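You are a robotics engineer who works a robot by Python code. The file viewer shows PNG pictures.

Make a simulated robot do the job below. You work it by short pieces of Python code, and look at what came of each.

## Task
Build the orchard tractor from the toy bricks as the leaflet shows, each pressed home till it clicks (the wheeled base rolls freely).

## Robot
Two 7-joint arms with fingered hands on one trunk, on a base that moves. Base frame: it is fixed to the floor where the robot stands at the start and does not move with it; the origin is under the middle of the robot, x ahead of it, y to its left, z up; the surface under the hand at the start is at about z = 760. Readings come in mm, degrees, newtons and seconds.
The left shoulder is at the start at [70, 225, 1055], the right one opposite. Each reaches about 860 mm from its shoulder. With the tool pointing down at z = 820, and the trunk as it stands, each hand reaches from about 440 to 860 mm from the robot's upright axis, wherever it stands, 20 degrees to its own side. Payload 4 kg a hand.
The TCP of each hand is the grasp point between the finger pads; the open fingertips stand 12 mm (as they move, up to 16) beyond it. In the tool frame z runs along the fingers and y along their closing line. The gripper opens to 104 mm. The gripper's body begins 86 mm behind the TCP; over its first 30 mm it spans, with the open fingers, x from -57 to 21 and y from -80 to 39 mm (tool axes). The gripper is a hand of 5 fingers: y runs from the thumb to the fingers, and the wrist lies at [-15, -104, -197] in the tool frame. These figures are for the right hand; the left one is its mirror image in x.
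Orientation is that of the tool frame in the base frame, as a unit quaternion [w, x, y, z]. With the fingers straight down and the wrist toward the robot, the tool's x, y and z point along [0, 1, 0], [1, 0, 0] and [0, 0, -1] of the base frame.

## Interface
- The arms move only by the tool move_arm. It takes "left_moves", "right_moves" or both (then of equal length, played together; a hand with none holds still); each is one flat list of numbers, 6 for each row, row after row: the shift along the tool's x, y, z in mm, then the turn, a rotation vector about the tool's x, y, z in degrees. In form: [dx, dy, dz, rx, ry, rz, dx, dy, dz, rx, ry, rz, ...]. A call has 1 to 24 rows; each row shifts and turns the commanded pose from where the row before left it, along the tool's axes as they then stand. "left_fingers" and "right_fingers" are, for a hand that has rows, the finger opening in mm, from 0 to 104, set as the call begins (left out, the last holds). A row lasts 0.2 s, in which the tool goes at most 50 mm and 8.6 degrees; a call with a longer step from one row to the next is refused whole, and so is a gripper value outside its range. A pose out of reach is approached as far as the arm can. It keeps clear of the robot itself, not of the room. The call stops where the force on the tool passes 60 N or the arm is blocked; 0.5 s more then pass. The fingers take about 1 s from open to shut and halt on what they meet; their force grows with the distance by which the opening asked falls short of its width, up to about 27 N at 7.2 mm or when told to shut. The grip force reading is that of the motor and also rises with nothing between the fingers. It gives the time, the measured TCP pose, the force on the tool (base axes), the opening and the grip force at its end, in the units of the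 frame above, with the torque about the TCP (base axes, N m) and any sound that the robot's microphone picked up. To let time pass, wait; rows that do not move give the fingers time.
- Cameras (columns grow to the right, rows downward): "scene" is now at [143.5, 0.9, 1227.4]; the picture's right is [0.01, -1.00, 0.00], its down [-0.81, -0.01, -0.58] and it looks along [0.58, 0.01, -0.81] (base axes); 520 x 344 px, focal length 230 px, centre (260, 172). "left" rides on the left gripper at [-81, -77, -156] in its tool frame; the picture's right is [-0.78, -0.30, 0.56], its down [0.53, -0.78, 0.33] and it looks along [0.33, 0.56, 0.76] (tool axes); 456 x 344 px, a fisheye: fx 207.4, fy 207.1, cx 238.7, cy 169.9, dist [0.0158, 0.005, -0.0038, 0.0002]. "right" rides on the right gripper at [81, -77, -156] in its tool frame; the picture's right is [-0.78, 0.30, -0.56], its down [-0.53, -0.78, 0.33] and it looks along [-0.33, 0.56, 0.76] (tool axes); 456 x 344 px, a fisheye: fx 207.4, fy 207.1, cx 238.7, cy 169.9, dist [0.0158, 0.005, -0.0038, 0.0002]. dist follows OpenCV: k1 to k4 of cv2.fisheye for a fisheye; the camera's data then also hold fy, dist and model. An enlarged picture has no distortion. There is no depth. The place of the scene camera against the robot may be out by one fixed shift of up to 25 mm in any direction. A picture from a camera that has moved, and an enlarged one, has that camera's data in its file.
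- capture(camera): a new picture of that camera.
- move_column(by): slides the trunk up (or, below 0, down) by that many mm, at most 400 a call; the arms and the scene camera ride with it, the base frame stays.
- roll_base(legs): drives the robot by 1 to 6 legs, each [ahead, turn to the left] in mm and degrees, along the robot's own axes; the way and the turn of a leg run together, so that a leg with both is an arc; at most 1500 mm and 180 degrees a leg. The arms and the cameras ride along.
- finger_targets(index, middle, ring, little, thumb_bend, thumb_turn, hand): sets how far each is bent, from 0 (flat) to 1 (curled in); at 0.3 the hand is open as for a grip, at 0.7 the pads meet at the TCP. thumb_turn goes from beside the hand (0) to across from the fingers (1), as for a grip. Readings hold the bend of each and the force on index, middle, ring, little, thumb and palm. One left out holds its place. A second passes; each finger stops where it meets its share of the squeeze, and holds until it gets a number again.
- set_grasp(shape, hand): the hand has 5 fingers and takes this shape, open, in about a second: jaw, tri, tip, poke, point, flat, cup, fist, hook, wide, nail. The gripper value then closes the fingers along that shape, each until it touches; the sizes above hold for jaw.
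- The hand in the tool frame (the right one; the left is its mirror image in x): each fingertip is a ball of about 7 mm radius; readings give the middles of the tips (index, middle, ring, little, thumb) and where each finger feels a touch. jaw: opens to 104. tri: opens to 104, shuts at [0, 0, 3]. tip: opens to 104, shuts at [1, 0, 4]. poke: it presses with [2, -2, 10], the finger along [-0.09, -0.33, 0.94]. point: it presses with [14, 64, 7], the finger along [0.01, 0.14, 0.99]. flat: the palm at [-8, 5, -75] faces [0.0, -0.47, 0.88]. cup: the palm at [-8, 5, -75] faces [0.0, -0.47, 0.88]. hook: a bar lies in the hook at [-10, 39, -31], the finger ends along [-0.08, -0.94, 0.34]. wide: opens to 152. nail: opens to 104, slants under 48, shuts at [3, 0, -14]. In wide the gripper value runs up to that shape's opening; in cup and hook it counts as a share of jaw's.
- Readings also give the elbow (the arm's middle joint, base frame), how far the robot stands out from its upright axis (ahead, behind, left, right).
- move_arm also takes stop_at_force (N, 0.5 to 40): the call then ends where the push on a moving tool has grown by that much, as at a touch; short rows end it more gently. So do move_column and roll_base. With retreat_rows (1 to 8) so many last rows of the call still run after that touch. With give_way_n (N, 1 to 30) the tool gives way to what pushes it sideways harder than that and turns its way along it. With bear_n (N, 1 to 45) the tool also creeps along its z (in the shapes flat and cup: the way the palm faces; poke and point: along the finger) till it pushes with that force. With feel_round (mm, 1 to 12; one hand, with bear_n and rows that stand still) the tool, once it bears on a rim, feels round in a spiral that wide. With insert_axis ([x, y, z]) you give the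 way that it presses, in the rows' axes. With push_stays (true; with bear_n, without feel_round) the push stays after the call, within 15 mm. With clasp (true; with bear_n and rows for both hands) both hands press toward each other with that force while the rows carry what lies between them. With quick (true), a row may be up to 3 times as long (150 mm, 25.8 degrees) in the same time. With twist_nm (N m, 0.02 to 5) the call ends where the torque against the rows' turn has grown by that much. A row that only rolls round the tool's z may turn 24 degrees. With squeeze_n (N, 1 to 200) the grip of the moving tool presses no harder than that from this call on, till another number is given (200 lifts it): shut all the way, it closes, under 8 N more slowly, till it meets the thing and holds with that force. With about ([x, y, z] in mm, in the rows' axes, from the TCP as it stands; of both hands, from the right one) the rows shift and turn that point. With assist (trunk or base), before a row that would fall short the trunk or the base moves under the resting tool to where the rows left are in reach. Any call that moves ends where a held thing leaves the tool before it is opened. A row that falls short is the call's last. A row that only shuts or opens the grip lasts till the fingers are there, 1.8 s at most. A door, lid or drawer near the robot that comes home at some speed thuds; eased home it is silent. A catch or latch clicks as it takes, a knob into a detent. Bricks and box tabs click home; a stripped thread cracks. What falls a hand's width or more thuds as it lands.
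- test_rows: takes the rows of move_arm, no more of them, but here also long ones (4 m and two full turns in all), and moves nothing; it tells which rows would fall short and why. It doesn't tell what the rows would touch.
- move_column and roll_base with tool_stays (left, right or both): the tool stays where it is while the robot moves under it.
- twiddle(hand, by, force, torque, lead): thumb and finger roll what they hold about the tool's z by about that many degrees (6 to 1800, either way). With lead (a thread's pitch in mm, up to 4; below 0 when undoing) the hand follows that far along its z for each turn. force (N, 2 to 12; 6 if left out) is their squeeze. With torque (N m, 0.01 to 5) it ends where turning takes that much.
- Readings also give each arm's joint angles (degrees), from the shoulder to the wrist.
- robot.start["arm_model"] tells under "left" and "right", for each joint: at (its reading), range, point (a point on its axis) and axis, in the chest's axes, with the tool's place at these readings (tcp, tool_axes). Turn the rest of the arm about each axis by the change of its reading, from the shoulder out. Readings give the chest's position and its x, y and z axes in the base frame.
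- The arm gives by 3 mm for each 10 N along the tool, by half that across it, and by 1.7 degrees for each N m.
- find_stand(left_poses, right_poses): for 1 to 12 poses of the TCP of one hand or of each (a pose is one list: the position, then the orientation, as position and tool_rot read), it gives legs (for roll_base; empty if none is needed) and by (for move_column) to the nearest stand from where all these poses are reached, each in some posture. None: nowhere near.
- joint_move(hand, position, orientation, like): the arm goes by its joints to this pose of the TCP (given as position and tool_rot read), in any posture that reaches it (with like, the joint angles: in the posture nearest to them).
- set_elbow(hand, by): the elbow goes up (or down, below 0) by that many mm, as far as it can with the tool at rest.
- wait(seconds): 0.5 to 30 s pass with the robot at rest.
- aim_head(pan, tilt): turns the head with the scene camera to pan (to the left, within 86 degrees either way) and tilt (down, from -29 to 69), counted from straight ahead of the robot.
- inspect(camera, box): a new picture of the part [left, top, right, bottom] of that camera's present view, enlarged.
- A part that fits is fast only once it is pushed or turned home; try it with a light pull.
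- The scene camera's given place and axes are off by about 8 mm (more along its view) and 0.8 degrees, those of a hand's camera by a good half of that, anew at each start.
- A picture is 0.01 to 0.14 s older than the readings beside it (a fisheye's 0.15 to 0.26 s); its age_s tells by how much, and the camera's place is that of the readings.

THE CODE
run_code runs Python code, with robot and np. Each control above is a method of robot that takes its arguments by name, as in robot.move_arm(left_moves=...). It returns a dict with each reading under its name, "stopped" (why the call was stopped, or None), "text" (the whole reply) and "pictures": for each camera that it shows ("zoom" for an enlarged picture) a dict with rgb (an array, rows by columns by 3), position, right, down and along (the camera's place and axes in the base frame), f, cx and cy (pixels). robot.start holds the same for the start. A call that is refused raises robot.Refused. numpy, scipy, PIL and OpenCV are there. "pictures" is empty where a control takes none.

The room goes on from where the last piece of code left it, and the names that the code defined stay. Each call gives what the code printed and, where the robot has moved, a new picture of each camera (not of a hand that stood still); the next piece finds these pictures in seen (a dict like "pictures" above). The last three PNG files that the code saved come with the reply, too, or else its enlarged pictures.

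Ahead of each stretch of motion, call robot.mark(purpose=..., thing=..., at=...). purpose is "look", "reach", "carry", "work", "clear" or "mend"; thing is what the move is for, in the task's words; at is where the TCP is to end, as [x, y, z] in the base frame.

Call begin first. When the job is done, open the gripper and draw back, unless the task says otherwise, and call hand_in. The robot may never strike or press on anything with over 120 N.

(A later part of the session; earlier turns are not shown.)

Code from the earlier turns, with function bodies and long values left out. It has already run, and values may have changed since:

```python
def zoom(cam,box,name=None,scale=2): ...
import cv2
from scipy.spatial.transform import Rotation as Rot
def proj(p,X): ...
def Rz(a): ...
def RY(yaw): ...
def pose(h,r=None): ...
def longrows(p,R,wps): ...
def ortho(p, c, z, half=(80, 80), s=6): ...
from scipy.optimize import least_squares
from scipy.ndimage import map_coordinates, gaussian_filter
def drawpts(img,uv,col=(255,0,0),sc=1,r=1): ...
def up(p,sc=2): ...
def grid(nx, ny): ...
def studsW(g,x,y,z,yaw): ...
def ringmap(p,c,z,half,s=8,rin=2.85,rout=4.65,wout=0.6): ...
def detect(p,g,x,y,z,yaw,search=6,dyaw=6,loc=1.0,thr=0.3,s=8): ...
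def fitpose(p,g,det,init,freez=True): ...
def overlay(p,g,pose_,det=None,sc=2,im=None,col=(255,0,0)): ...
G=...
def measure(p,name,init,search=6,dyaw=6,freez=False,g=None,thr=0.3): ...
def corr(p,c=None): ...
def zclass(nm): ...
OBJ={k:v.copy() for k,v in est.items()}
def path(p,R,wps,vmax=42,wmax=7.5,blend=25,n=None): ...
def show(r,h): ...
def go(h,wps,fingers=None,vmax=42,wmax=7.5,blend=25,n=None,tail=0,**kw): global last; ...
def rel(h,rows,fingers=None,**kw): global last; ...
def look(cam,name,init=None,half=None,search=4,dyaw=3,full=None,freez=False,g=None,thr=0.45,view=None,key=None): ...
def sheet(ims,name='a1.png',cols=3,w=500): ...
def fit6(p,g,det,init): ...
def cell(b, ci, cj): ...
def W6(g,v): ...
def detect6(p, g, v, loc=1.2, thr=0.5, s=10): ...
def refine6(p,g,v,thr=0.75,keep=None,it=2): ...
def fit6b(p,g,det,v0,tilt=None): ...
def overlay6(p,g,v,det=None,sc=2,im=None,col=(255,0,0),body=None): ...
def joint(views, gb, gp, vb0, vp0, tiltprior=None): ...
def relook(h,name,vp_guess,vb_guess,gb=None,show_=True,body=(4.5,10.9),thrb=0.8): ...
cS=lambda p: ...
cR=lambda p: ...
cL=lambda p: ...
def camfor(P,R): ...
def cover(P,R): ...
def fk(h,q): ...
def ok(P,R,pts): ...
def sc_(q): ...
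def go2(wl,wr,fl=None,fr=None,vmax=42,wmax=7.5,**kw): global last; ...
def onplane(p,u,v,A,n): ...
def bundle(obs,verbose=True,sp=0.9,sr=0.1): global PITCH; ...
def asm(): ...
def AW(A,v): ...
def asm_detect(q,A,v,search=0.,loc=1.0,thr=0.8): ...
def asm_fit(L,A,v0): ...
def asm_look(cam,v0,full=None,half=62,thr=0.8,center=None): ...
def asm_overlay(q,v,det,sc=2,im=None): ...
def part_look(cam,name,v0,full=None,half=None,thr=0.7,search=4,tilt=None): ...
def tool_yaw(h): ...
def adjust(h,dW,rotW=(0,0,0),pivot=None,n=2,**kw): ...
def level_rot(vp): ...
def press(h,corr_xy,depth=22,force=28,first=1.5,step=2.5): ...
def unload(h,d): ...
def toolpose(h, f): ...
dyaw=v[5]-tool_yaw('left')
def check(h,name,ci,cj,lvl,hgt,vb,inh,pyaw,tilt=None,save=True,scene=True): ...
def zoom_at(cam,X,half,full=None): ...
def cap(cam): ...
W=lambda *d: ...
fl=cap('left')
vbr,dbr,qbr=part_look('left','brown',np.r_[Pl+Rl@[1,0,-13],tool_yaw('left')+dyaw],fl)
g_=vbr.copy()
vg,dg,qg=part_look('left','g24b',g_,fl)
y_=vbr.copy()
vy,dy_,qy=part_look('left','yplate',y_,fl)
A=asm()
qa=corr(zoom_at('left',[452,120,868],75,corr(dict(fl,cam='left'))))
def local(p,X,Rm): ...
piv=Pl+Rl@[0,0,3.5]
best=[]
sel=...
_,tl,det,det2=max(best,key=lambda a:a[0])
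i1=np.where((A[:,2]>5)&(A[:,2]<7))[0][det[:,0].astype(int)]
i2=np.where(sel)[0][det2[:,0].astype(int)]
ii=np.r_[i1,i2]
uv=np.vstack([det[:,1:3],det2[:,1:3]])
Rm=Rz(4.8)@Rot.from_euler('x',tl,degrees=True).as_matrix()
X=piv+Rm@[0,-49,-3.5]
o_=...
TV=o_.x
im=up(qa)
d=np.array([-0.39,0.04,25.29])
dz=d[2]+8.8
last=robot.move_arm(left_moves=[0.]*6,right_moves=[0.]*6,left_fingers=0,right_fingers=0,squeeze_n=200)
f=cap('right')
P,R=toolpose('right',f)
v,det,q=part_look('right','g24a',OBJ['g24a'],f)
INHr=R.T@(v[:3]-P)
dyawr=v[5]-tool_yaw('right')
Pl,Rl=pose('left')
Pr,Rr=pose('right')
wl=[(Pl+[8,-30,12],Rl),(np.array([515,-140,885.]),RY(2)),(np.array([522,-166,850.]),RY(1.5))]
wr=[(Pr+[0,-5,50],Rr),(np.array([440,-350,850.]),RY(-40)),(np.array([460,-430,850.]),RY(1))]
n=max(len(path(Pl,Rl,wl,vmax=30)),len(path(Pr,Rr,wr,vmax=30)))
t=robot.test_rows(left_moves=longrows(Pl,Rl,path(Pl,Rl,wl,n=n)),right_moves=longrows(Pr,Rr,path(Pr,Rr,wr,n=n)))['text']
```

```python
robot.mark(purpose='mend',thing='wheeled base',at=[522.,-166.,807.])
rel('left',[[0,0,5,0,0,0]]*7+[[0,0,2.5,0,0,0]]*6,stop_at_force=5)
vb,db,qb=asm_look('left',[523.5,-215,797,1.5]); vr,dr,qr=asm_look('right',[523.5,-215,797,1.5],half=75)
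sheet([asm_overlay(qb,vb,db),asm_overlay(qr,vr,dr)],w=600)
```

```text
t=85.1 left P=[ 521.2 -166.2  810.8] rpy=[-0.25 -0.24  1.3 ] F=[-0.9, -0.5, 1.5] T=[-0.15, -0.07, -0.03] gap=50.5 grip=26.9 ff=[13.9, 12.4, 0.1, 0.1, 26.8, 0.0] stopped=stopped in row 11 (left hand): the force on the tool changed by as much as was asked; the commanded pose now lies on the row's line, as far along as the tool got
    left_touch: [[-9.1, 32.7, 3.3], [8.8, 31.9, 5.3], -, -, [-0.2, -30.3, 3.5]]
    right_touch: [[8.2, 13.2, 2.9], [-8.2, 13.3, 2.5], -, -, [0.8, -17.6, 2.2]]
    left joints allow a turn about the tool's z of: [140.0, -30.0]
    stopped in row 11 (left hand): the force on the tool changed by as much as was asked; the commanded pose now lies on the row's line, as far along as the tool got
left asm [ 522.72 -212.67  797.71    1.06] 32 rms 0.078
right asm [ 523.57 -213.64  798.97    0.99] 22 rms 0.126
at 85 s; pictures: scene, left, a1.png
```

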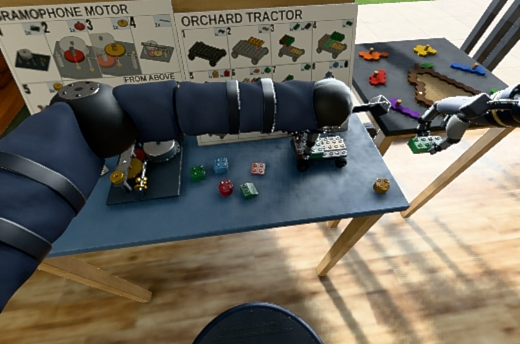

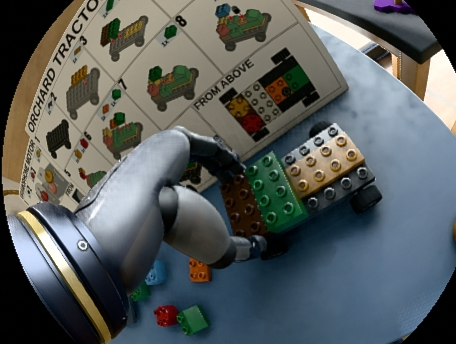

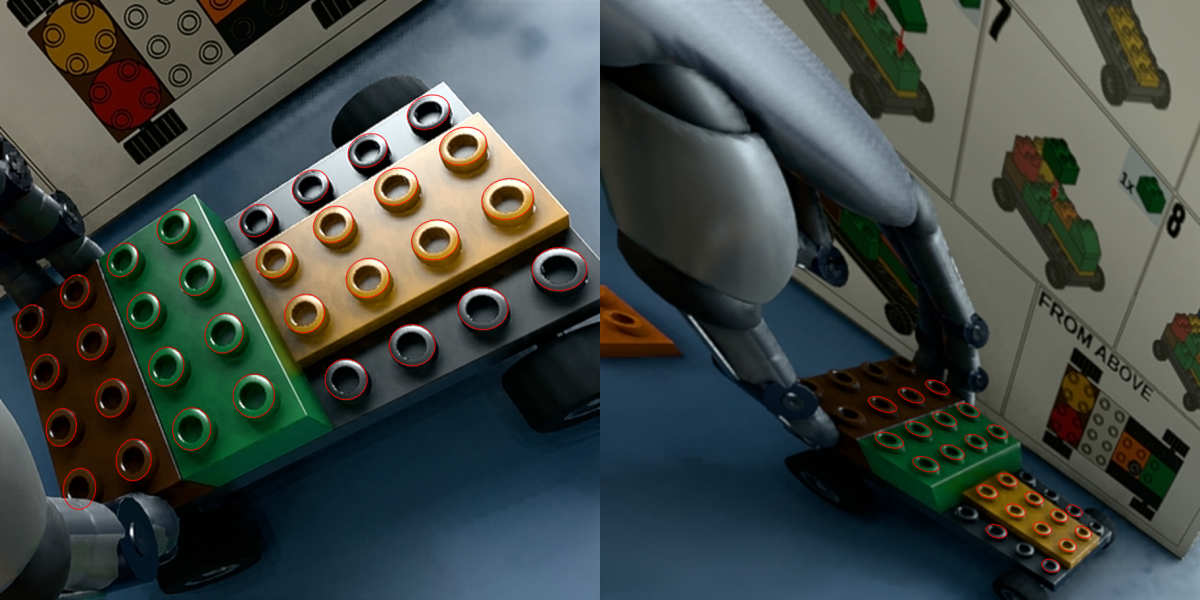

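```python
robot.mark(purpose='clear',thing='wheeled base',at=[440.,25.,845.])
rel('left',[[0,0,-0.5,0,0,0]],fingers=76)
print(last['left_finger forces'])
vb,db,qb=asm_look('left',vb)
f=cap('right'); P,R=toolpose('right',f)
v,det,q=part_look('right','g24a',np.r_[P+R@INHr,tool_yaw('right')+dyawr],f); INHr=R.T@(v[:3]-P); dyawr=v[5]-tool_yaw('right'); print('in tool',INHr,dyawr,level_rot(v))
b=vb.copy(); b[2]=796.8; T=cell(b,5.5,1.5)
Rt=Rot.from_rotvec(level_rot(v)*0.7,degrees=True).as_matrix()@RY(b[3]-dyawr); tg=T+[0,-3,6.4-4.5+16+23.7]-Rt@INHr; print(tg)
Pl,Rl=pose('left'); Pr,Rr=pose('right'); o=OBJ['red']
wl=[(Pl+[0,0,50],Rl),(np.array([470,-10,865.]),RY(8)),(np.array([o[0],o[1],845.]),RY(o[3]))]
wr=[(np.array([490,-370,862.]),Rt),(tg+[0,-8,18],Rt),(tg,Rt)]
n=max(len(path(Pl,Rl,wl,vmax=30)),len(path(Pr,Rr,wr,vmax=30))); print(n)
t=robot.test_rows(left_moves=longrows(Pl,Rl,path(Pl,Rl,wl,n=n)),right_moves=longrows(Pr,Rr,path(Pr,Rr,wr,n=n)))['text']; print(t[:300])
if t.startswith('every') and max(last['left_finger forces'])<0.5:
    robot.mark(purpose='carry',thing='green 2x4 brick',at=[float(x) for x in tg])
    go2(wl,wr,vmax=30)
    vb,vp,err,dy,INHr=check('right','g24a',5.5,1.5,1,19.2,b,INHr,dyawr)
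```

```text
t=86.8 left P=[ 521.4 -165.8  810.5] rpy=[ 0.08 -0.08  1.3 ] F=[0.5, 0.4, 0.8] T=[0.03, 0.02, -0.02] gap=76.6 grip=0.1 ff=[0.0, 0.0, 0.1, 0.1, 0.1, 0.0] stopped=None
    right_touch: [[8.2, 13.9, 3.6], [-7.3, 13.8, 2.9], -, -, [-0.6, -16.3, 2.9]]
    left joints allow a turn about the tool's z of: [140.0, -30.0]
[0.0, 0.0, 0.1, 0.1, 0.1, 0.0]
left asm [ 522.34 -212.01  797.86    1.16] 30 rms 0.062
right g24a [ 460.57 -428.97  860.44   -1.26   -0.04   -0.96] 6 rms 0.018 [1.2  1.09 1.17 1.09 1.13 1.19]
in tool [  1.91  -1.25 -10.26] -1.928349210477616 [ 1.26  0.01 -0.  ]
[ 524.34 -248.69  828.12]
11
every row is in reach
left fingertips at the last pose, as now bent (base frame): [[486.0, 25.0, 841.0], [482.0, 42.0, 841.0], [428.0, 47.0, 901.0], [425.0, 59.0, 908.0], [394.0, 15.0, 842.0]]
right fingertips at the last pose, as now bent (base frame): [[543.0, -238.0, 824.0], [543.0, -255.0, 824.0
t=89.5 left P=[440.2  23.9 843.5] rpy=[-0.07  0.09 11.45] F=[-0.8, -0.5, 0.3] T=[-0.01, -0.03, -0.02] gap=76.6 grip=0.1 ff=[0.0, 0.0, 0.0, 0.0, 0.0, 0.0] stopped=None
    right_touch: [[9.0, 14.7, 3.0], [-7.8, 13.3, 3.2], -, -, [1.7, -17.5, 2.9]]
    left joints allow a turn about the tool's z of: [260.0, -70.0]
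    right joints allow a turn about the tool's z of: [140.0, -210.0]
t=89.5 right P=[ 524.1 -249.5  827.5] rpy=[0.81 0.14 2.92] F=[0.3, -1.5, 0.2] T=[-0.02, 0.0, 0.0] gap=22.5 grip=26.8 ff=[11.7, 14.0, 0.0, 0.0, 25.7, 0.1] stopped=None
    right_touch: [[9.0, 14.7, 3.0], [-7.8, 13.3, 3.2], -, -, [1.7, -17.5, 2.9]]
    left joints allow a turn about the tool's z of: [260.0, -70.0]
    right joints allow a turn about the tool's z of: [140.0, -210.0]
right asm [ 523.66 -211.94  796.77    0.98] 9 rms 0.118
right g24a [ 523.21 -247.46  836.13   -0.32   -0.34    1.19] 6 rms 0.022 [1.21 1.09 1.17 1.04 0.98 1.15]
in tool [  1.67  -0.85 -10.33] | bottom minus seat [-0.86 -3.66 13.76] level by [ 0.32  0.35 -0.  ] yaw err 0.21
at 89 s; pictures: scene, right, left, a1.png
```

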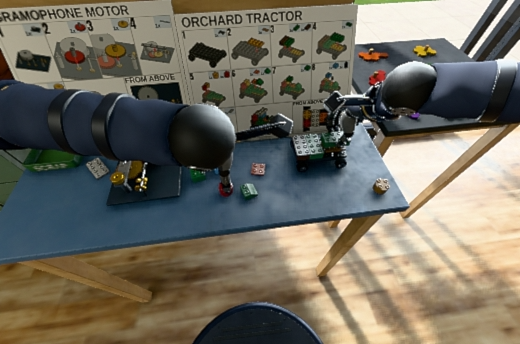

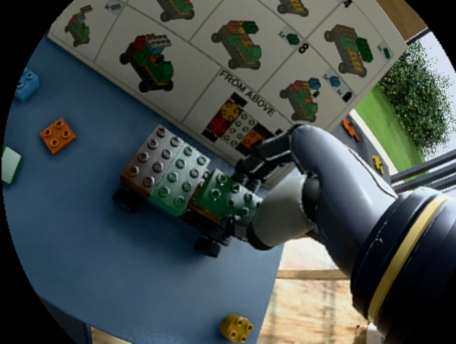

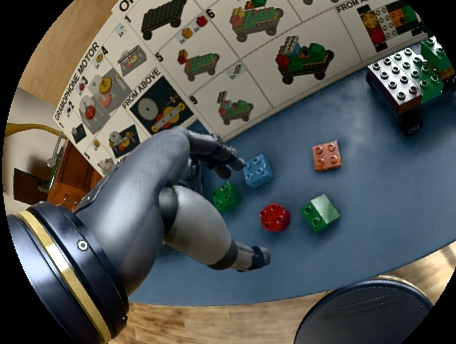

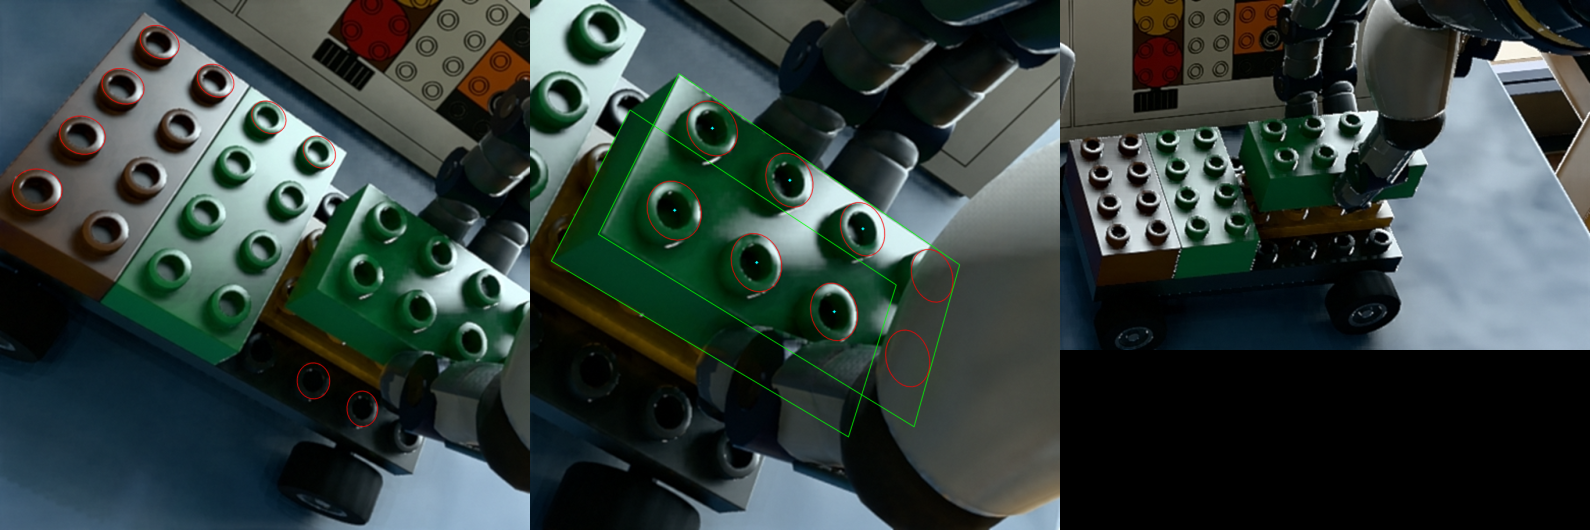

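```python
def ringmap(p,c,z,half,s=8,rin=2.85,rout=4.65,wout=0.6):
    o=ortho(p,c,z,half,s).astype(np.float32)
    g=np.log(o.mean(2)+12); g=gaussian_filter(g,s*0.22)
    gy,gx=np.gradient(g); m=np.hypot(gx,gy)*s; k=s/(m+0.12); gx*=k; gy*=k
    n=int(6*s); yy,xx=np.mgrid[-n:n+1,-n:n+1]/s; rr=np.hypot(xx,yy)+1e-6
    wi=np.exp(-((rr-rin)/0.3)**2/2); wi/=wi.sum(); wo=np.exp(-((rr-rout)/0.3)**2/2); wo/=wo.sum()
    f=lambda im,K: cv2.filter2D(im.astype(np.float32),-1,K.astype(np.float32))
    sc=f(gx,wi*xx/rr)+f(gy,wi*yy/rr)
    a=gx*gx-gy*gy;b=2*gx*gy
    un=lambda w:f(a,w*(xx*xx-yy*yy)/rr**2)+f(b,w*2*xx*yy/rr**2)
    return 0.45*sc+0.6*un(wi)+wout*un(wo),o
_al=asm_look
def asm_look(cam,v0,full=None,half=62,thr=0.65,center=None): return _al(cam,v0,full,half,thr,center)
vb,vp,err,dy,INHr=check('right','g24a',5.5,1.5,1,19.2,vb,INHr,dyawr,save=False)
robot.mark(purpose='carry',thing='green 2x4 brick',at=[525.,-246.5,820.])
P,R=pose('right')
adjust('right',np.array([0,-0.7,6.2])-err,level_rot(vp)*0.5+[0,0,-dy],pivot=P+[0,2,-12])
vb,vp,err,dy,INHr=check('right','g24a',5.5,1.5,1,19.2,vb,INHr,dyawr)
```

```text
right asm [ 524.05 -211.81  795.91    1.12] 16 rms 0.035
right g24a [ 523.25 -247.51  835.97   -0.32   -0.24    1.25] 6 rms 0.026 [1.18 1.08 1.12 0.98 0.93 1.12]
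in tool [  1.61  -0.82 -10.17] | bottom minus seat [-1.33 -3.84 14.46] level by [ 0.31  0.24 -0.  ] yaw err 0.13
t=90.2 right P=[ 526.7 -246.7  819.4] rpy=[0.89 0.06 2.92] F=[0.7, 0.3, 0.2] T=[0.01, -0.01, 0.0] gap=22.5 grip=26.9 ff=[11.7, 14.1, 0.0, 0.0, 25.7, 0.0] stopped=None
    right_touch: [[9.1, 13.8, 3.0], [-7.5, 13.3, 3.3], -, -, [1.2, -17.5, 2.8]]
    right joints allow a turn about the tool's z of: [140.0, -210.0]
right asm [ 523.81 -211.94  795.86    1.14] 16 rms 0.037
right g24a [ 524.29 -245.35  829.26   -0.31   -0.17    1.24] 6 rms 0.031 [1.2  1.09 1.13 0.98 0.92 1.12]
in tool [  1.58  -0.98 -10.15] | bottom minus seat [-0.08 -1.54  7.8 ] level by [ 0.31  0.18 -0.  ] yaw err 0.1
at 90 s; pictures: scene, right, a1.png
```

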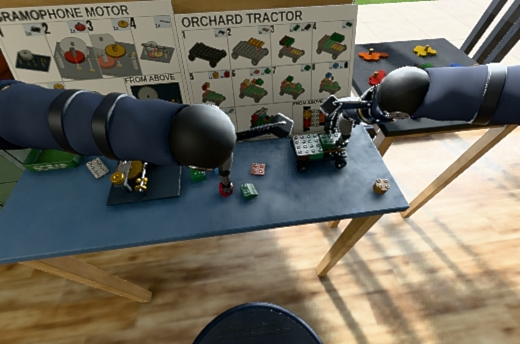

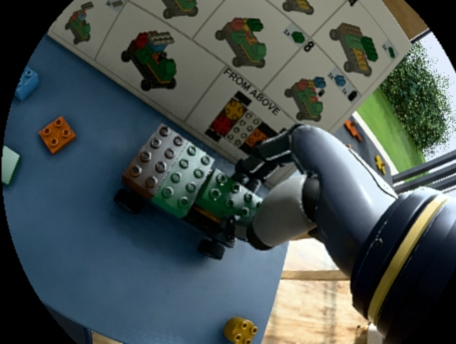

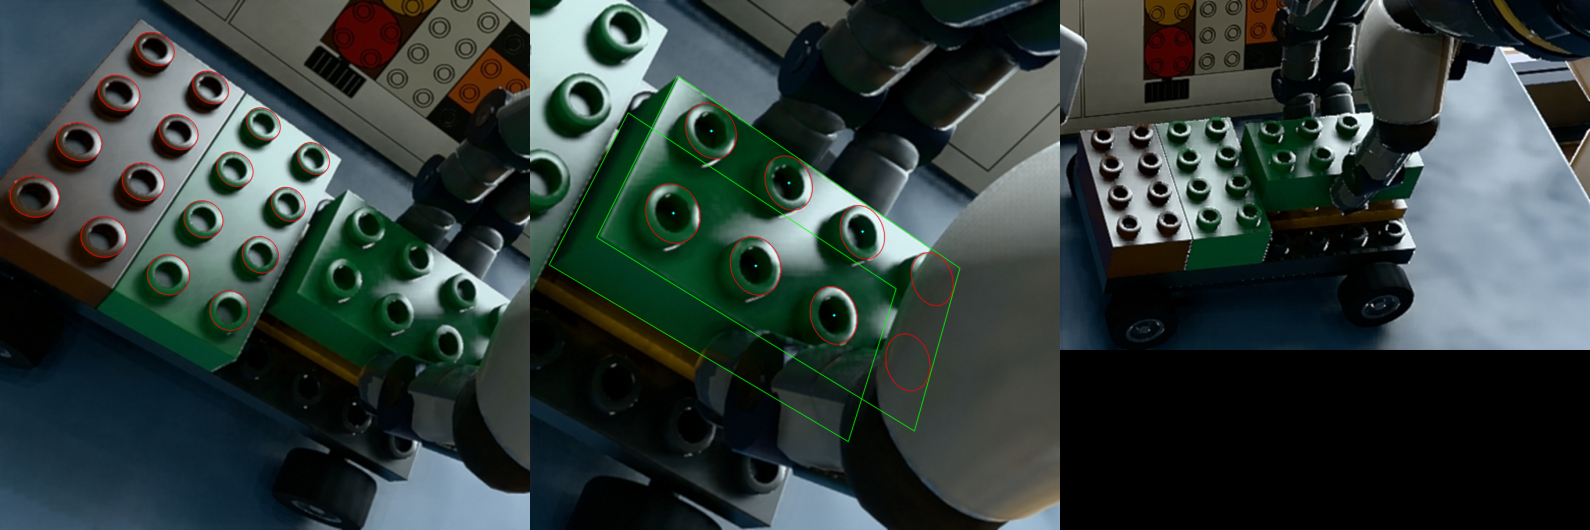

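```python
robot.mark(purpose='work',thing='green 2x4 brick',at=[526.,-245.,811.])
press('right',[0.05,1.5],first=2.0,depth=26)
vb,vp,err,dy,INH2=check('right','g24a',5.5,1.5,1,19.2,vb,INHr,dyawr)
```

```text
t=93.5 right P=[ 529.7 -241.4  808.8] rpy=[ 1.12 -0.68  3.16] F=[-0.4, 0.6, 5.1] T=[-0.05, 0.0, 0.0] gap=22.5 grip=27.2 ff=[11.7, 13.7, 0.0, 0.0, 25.9, 0.1] stopped=stopped in row 11 (right hand): the force on the tool changed by as much as was asked; the commanded pose now lies on the row's line, as far along as the tool got
    right_touch: [[9.5, 13.5, 3.8], [-7.4, 14.3, 2.7], -, -, [0.6, -17.9, 2.9]]
    right joints allow a turn about the tool's z of: [120.0, -30.0]
    stopped in row 11 (right hand): the force on the tool changed by as much as was asked; the commanded pose now lies on the row's line, as far along as the tool got
right asm [ 523.08 -206.48  798.56    1.25] 15 rms 0.038
right g24a [ 531.75 -242.43  817.66    0.      0.     -2.87] 1 rms 0.0 [1.04]
in tool [ -1.84   2.94 -10.17] | bottom minus seat [ 7.97 -3.96 -6.5 ] level by [-0. -0.  0.] yaw err -4.11
at 94 s; pictures: scene, right, a1.png
```

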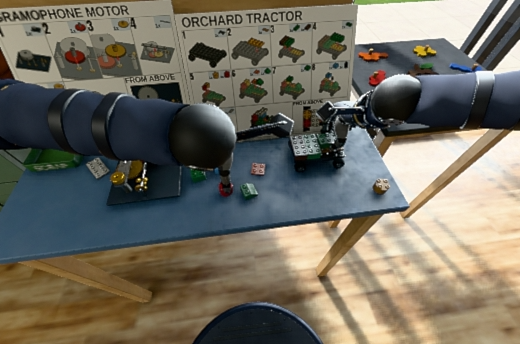

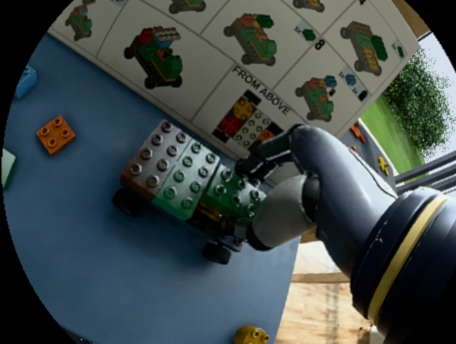

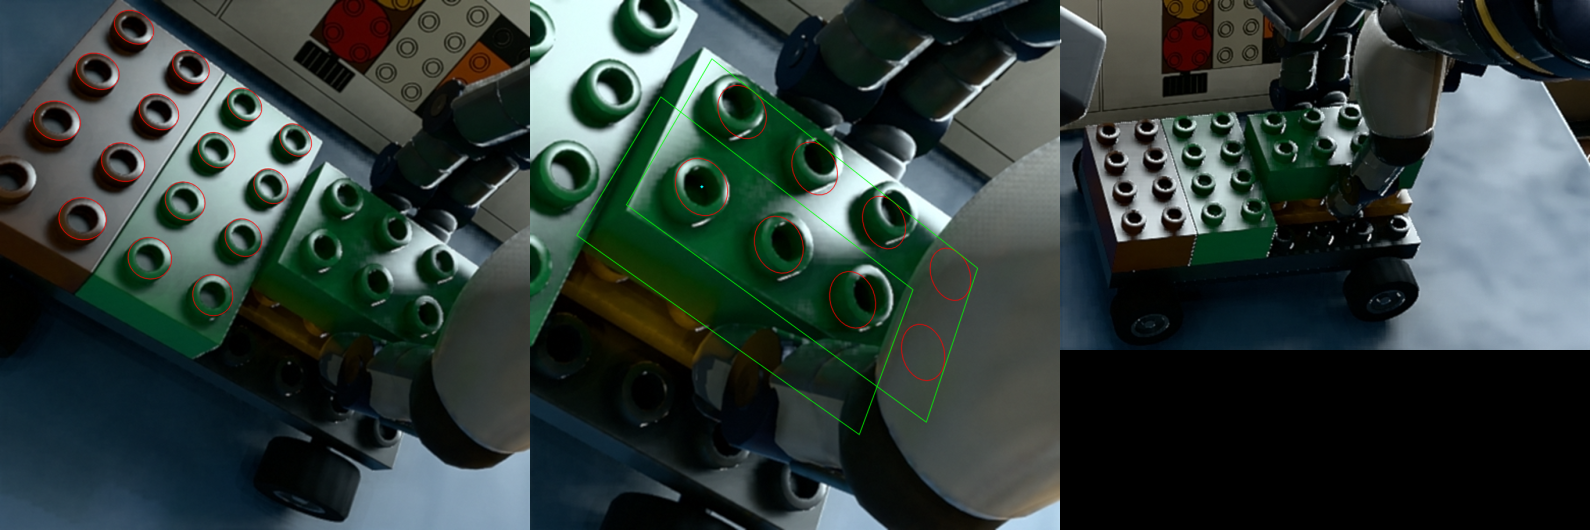

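```python
print(last['text'])
def part_search(cam,name,v0,full=None,dzs=(-6,-3,0,3,6,9,12),search=5):
    g=G[name]; full=corr(dict(full or cap(cam),cam=cam)); v0=np.array(v0,float)
    q=corr(zoom_at(cam,v0[:3]-[0,0,3],42 if len(g)>4 else 32,full)); best=[]
    for dz in dzs:
        det,b_=detect(q,g,v0[0],v0[1],v0[2]+dz,v0[-1],search=search,dyaw=5,thr=0.5,loc=0.8)
        best.append((det[:,3].sum(),b_))
    s,b_=max(best,key=lambda a:a[0]); v=np.r_[b_[:3],0,0,b_[3]]
    for it in range(4):
        det=detect6(q,g,v,thr=0.6,loc=1.5); v,e=fit6b(q,g,det,v)
    print(cam,name,v,len(det),'rms',round(e,3)); return v,det,q
f=cap('right');P,R=toolpose('right',f)
vb,db,qb=asm_look('right',vb,f)
vp,dp,qp=part_search('right','g24a',np.r_[P+R@INHr,1.2],f)
Rm=Rot.from_euler('xyz',vp[3:],degrees=True).as_matrix(); bot=vp[:3]-Rm[:,2]*23.7
print('in tool',R.T@(vp[:3]-P),'err',bot-(cell(vb,5.5,1.5)+[0,0,1.9]),level_rot(vp))
sheet([overlay6(qp,G['g24a'],vp,dp,body=[4.5,23.7]),up(zoom_at('left',bot,55)),up(zoom_at('scene',bot+[0,20,0],45))],cols=3,w=530)
```

```text
t: 93.5
left_position: [439.2, 23.4, 844.6]
left_tool_rot: [0.0, 0.633, 0.774, -0.001]
left_wrist_force: [0.6, -0.4, 0.5]
left_torque: [0.01, 0.04, 0.03]
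left_finger_gap: 76.6
left_gripper_force: 0.1
left_shape: tri
left_bend: [0.41, 0.41, 0.95, 0.96, 0.4, 0.99]
left_finger forces: [0.0, 0.0, 0.0, 0.1, 0.0, 0.1]
left_fingertips: [[-8.0, 45.2, 4.2], [8.9, 45.1, 3.9], [24.8, -7.2, -55.4], [36.7, -7.0, -61.4], [-0.8, -46.7, 2.5]]
left_joint angles: [90.3, 20.9, -93.1, 124.0, 54.6, -102.2, 111.6]
left_elbow: [386.7, 327.1, 1057.6]
right_position: [529.7, -241.4, 808.8]
right_tool_rot: [-0.003, 0.687, 0.726, 0.011]
right_wrist_force: [-0.4, 0.6, 5.1]
right_torque: [-0.05, 0.0, 0.0]
right_finger_gap: 22.5
right_gripper_force: 27.2
right_shape: tri
right_bend: [0.61, 0.62, 1.0, 1.0, 0.58, 1.0]
right_finger forces: [11.7, 13.7, 0.0, 0.0, 25.9, 0.1]
right_fingertips: [[9.3, 17.8, 4.2], [-6.9, 18.4, 3.2], [-25.7, -5.9, -64.4], [-37.2, -6.0, -70.9], [0.5, -22.3, 3.8]]
right_touch: [[9.5, 13.5, 3.8], [-7.4, 14.3, 2.7], -, -, [0.6, -17.9, 2.9]]
right_joint angles: [107.1, 59.8, -120.9, 118.9, 52.5, -53.1, 72.0]
right_elbow: [242.0, -502.3, 1099.7]
right joints allow a turn about the tool's z of: [120.0, -30.0]
trunk travel left (down, up): [-552.0, 388.0]
robot x, y, heading: [-3.1, -4.2, 0.1]
stands out: [587.0, 270.0, 384.0, 577.0]
chest position: [-0.6, -0.3, 1057.0]
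chest axes: [[1.0, 0.0001, 0.0006], [-0.0001, 1.0, -0.0004], [-0.0006, 0.0004, 1.0]]
head pan, tilt: [-5.0, 53.9]
stopped in row 11 (right hand): the force on the tool changed by as much as was asked; the commanded pose now lies on the row's line, as far along as the tool got
right asm [ 523.1  -206.48  798.5     1.24] 16 rms 0.04
right g24a [ 527.68 -238.4   828.13   -0.35    0.48    1.47] 6 rms 0.035
in tool [  2.62  -0.78 -20.61] err [ 3.69 -0.07  4.03] [ 0.36 -0.47  0.  ]
at 94 s; pictures: a1.png
```

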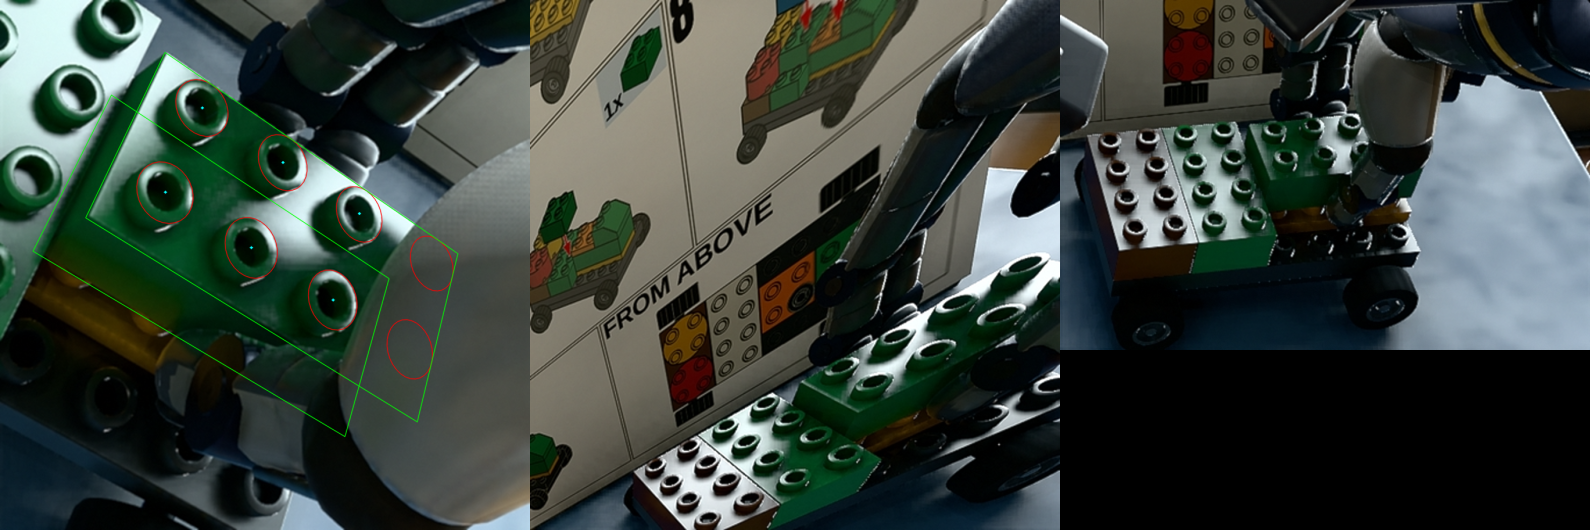

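```python
robot.mark(purpose='mend',thing='green 2x4 brick',at=[529.,-241.,826.])
rel('right',[[0,0,-2,0,0,0]])
rel('right',[[0,0,0,0,0,0],[0,0,0,0,0,0],[0,0,-5,0,0,0],[0,0,-6.5,0,0,0]],fingers=40)
f=cap('right');P,R=toolpose('right',f)
vp,dp,qp=part_look('right','g24a',vp,f); d=R.T@(vp[:3]-P); print('in tool',d)
rel('right',[[d[0]-1.5,d[1]+1.0,d[2]+9.3,0,0,0],[0]*6,[0]*6,[0]*6],fingers=0)
rel('right',[[0,-1.5,-5,0,0,0]])
last=robot.set_elbow(hand='right',by=-170); show(last,'right'); print(last['right_joint angles'],last['right_elbow'])
INHr=np.array([1.6,-1,-9.5])
vb,vp,err,dy,INHr=check('right','g24a',5.5,1.5,1,19.2,vb,INHr,dyawr)
```

```text
t=94.1 right P=[ 529.6 -241.3  809. ] rpy=[ 1.03 -0.76  2.91] F=[1.3, 0.1, 3.0] T=[0.02, -0.01, 0.0] gap=22.5 grip=26.3 ff=[11.9, 14.0, 0.0, 0.0, 25.1, 0.1] stopped=None
    right_touch: [[9.0, 13.5, 4.3], [-7.3, 13.5, 3.2], -, -, [1.4, -18.0, 3.7]]
    right joints allow a turn about the tool's z of: [120.0, -30.0]
t=96.1 right P=[ 527.6 -241.7  820.8] rpy=[ 0.88 -0.43  3.08] F=[-0.1, 1.1, 0.5] T=[-0.03, -0.01, 0.0] gap=41.8 grip=0.0 ff=[0.0, 0.0, 0.0, 0.0, 0.0, 0.0] stopped=None
    right joints allow a turn about the tool's z of: [120.0, -210.0]
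right g24a [ 527.55 -240.71  832.74   -0.41    0.31    1.84] 6 rms 0.024 [1.16 1.07 1.12 1.09 0.94 1.15]
in tool [  1.49  -0.55 -13.66]
t=97.4 right P=[ 528.5 -242.5  823.6] rpy=[ 0.96 -0.51  3.07] F=[0.0, 0.1, 0.2] T=[-0.01, 0.0, 0.0] gap=26.6 grip=27.2 ff=[10.8, 9.5, 0.0, 0.0, 20.3, 0.0] stopped=None
    right_touch: [[8.6, 14.7, 4.0], [-8.6, 14.3, 2.8], -, -, [0.4, -16.1, 2.5]]
    right joints allow a turn about the tool's z of: [120.0, -210.0]
t=98.1 right P=[ 527.8 -241.2  828.6] rpy=[ 1.12 -0.52  3.07] F=[0.2, -0.3, 0.0] T=[0.01, -0.01, -0.04] gap=23.0 grip=26.6 ff=[13.6, 11.7, 0.0, 0.1, 25.4, 0.0] stopped=None
    right_touch: [[8.4, 15.2, 3.7], [-9.4, 15.4, 2.8], -, -, [0.3, -16.5, 2.4]]
    right joints allow a turn about the tool's z of: [140.0, -210.0]
t=100.2 right P=[ 528.1 -241.3  828.4] rpy=[ 1.12 -0.52  3.07] F=[1.1, -0.8, -0.6] T=[0.03, 0.0, -0.04] gap=22.6 grip=27.0 ff=[13.6, 11.8, 0.0, 0.0, 25.4, 0.1] stopped=None
    right_touch: [[7.7, 14.7, 4.1], [-9.1, 15.1, 3.0], -, -, [-0.7, -16.6, 2.7]]
[49.2, 56.5, -46.8, 119.7, 47.2, -80.6, 48.1] [225.4, -491.5, 942.9]
right asm [ 523.17 -210.27  797.2     1.2 ] 16 rms 0.03
right g24a [ 527.07 -242.48  832.56   -1.49    1.53    3.14] 6 rms 0.025 [1.21 0.8  1.13 1.01 1.07 1.04]
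in tool [ 1.15 -0.59 -5.79] | bottom minus seat [ 2.64 -0.87  9.78] level by [ 1.57 -1.45  0.  ] yaw err 1.94
at 100 s; pictures: scene, right, a1.png
```

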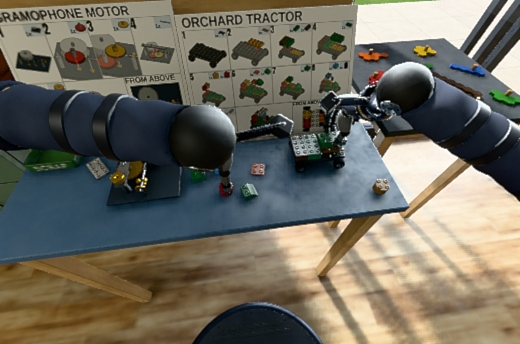

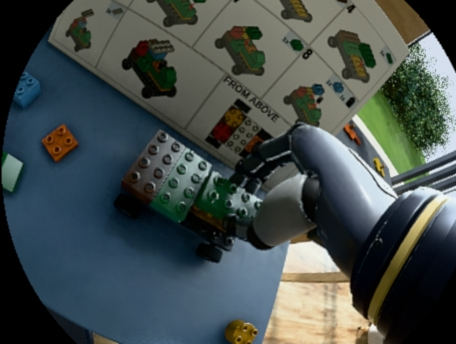

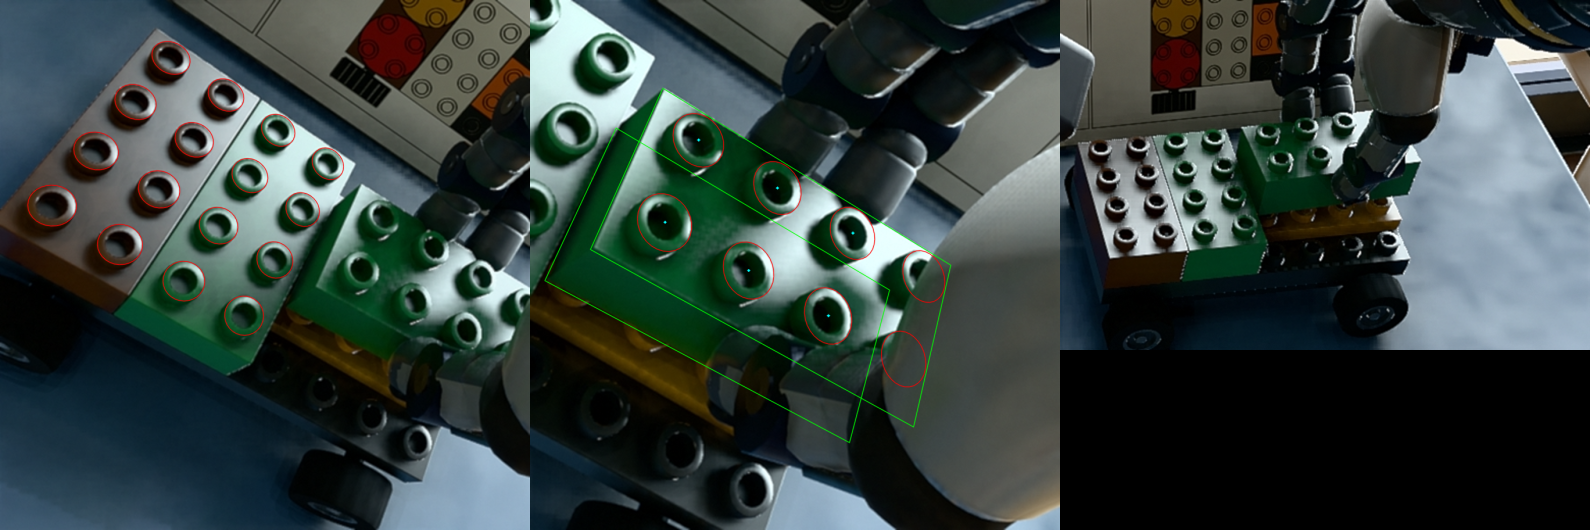

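```python
robot.mark(purpose='carry',thing='green 2x4 brick',at=[525.,-241.,824.])
P,R=pose('right')
adjust('right',np.array([-0.1,-0.4,5.8])-err,level_rot(vp)*0.85+[0,0,-dy],pivot=P+[-0.6,1.1,-18])
vb,vp,err,dy,INHr=check('right','g24a',5.5,1.5,1,19.2,vb,INHr,dyawr,save=False)
last=robot.wait(seconds=0.5)
vb,vp,err,dy,INHr=check('right','g24a',5.5,1.5,1,19.2,vb,INHr,dyawr)
```

```text
t=100.9 right P=[ 523.9 -243.4  825.1] rpy=[ 2.41 -1.49  1.27] F=[0.3, -0.7, -0.2] T=[-0.01, -0.01, 0.02] gap=22.6 grip=26.7 ff=[13.6, 11.8, 0.0, 0.0, 25.5, 0.0] stopped=None
    right_touch: [[7.3, 14.5, 4.3], [-8.7, 14.9, 2.9], -, -, [-0.3, -17.1, 2.9]]
    right joints allow a turn about the tool's z of: [120.0, -210.0]
right asm [ 523.41 -208.75  797.75    0.41] 15 rms 0.089
right g24a [ 524.97 -241.68  828.89   -0.14    0.47    1.28] 6 rms 0.026 [1.22 0.8  1.15 1.02 1.07 1.05]
in tool [ 1.42 -0.06 -5.94] | bottom minus seat [ 1.14 -0.99  5.54] level by [ 0.15 -0.47  0.  ] yaw err 0.87
right asm [ 523.96 -208.48  798.12    1.22] 17 rms 0.069
right g24a [ 525.1  -241.27  829.29   -0.17    0.49    1.28] 6 rms 0.028 [1.22 0.81 1.16 1.02 1.07 1.06]
in tool [ 1.54 -0.12 -6.14] | bottom minus seat [ 0.26 -0.87  5.57] level by [ 0.18 -0.48  0.  ] yaw err 0.06
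at 101 s; pictures: scene, right, a1.png
```

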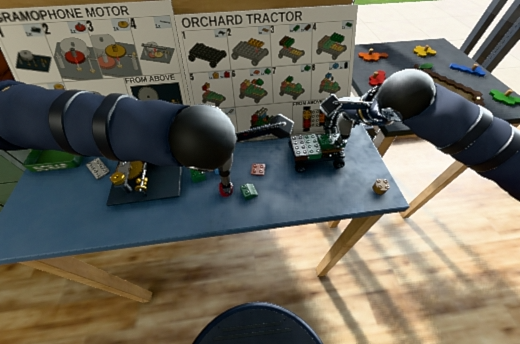

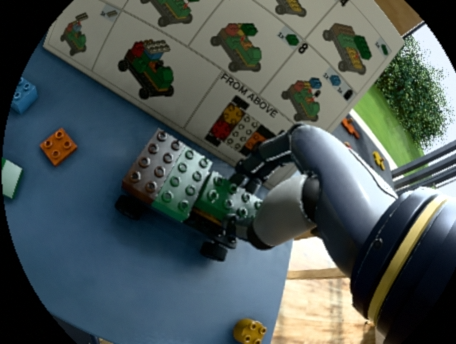

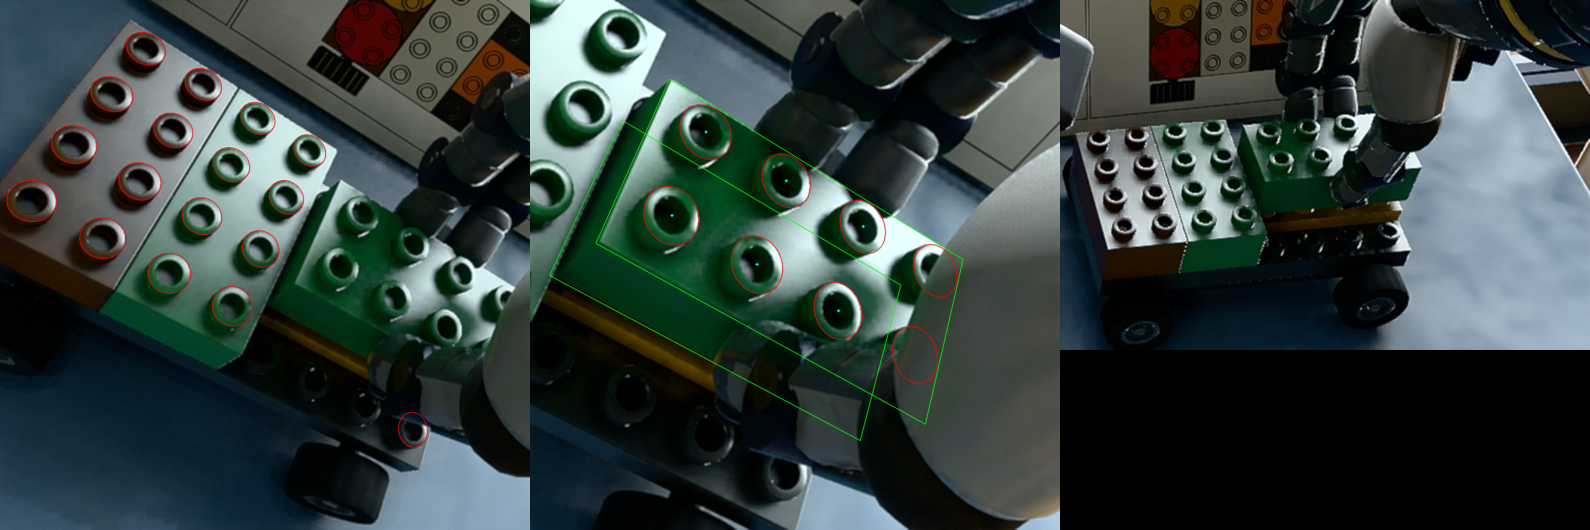

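```python
def seat(h,err,aim=(0,0),over=2.2):
    P,R=pose(h); W=lambda *d: list(R.T@np.array(d,float))+[0,0,0]
    dz=err[2]-3.6+over; a=min(max(err[2]-4.8,0.2),dz)
    return rel(h,[W(aim[0]-err[0],aim[1]-err[1],-a),W(0,0,-(dz-a)),[0]*6,[0]*6])
def home(h,depth=19,force=27,ff=0.1):
    P,R=pose(h); W=lambda *d: list(R.T@np.array(d,float))+[0,0,0]; fy=R[:,1]
    n=int(round(depth/2.4)); return rel(h,[W(-ff*2.4*fy[0],-ff*2.4*fy[1],-2.4)]*n+[[0]*6],stop_at_force=force)
robot.mark(purpose='work',thing='green 2x4 brick',at=[523.6,-242.8,818.])
seat('right',err,aim=(0,-0.2))
vb,vp,err,dy,INHr=check('right','g24a',5.5,1.5,1,19.2,vb,INHr,dyawr)
if np.hypot(err[0],err[1])<0.6:
    home('right',depth=17,force=25)
    vb,vp,err,dy,INH2=check('right','g24a',5.5,1.5,1,19.2,vb,INHr,dyawr)
```

```text
t=102.2 right P=[ 524.8 -241.5  822.4] rpy=[ 2.41 -1.65  1.26] F=[-0.3, 0.6, 4.5] T=[-0.02, 0.0, -0.01] gap=22.6 grip=26.7 ff=[13.8, 12.0, 0.0, 0.1, 26.8, 0.0] stopped=None
    right_touch: [[8.5, 14.9, 4.0], [-9.5, 15.4, 2.6], -, -, [0.0, -17.6, 2.3]]
    right joints allow a turn about the tool's z of: [120.0, -210.0]
right asm [ 523.76 -208.    798.36    1.11] 16 rms 0.036
right g24a [ 524.18 -240.04  827.94   -0.37    0.26    1.07] 6 rms 0.023 [1.22 0.79 1.14 1.02 1.06 1.02]
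in tool [ 1.49 -0.26 -6.56] | bottom minus seat [-0.3  -0.2   3.98] level by [ 0.37 -0.25  0.  ] yaw err -0.05
t=104.2 right P=[ 524.9 -241.5  818.1] rpy=[ 2.48 -2.54  1.24] F=[-0.1, -0.4, 23.7] T=[-0.01, 0.05, -0.02] gap=23.3 grip=27.2 ff=[14.8, 14.6, 0.1, 0.1, 29.2, 0.0] stopped=None
    right_touch: [[8.1, 14.9, 4.0], [-9.3, 14.9, 2.0], -, -, [-0.2, -17.4, 2.6]]
    right joints allow a turn about the tool's z of: [120.0, -210.0]
    heard: click
right asm [ 523.35 -206.67  796.87    1.07] 16 rms 0.041
right g24a [ 523.97 -238.79  822.37   -0.42   -0.11    0.97] 6 rms 0.024 [1.21 0.8  1.13 1.03 1.07 1.01]
in tool [ 1.95  0.08 -7.36] | bottom minus seat [ 0.07 -0.3  -0.09] level by [ 0.42  0.12 -0.  ] yaw err -0.1
at 104 s; pictures: scene, right, a1.png
```

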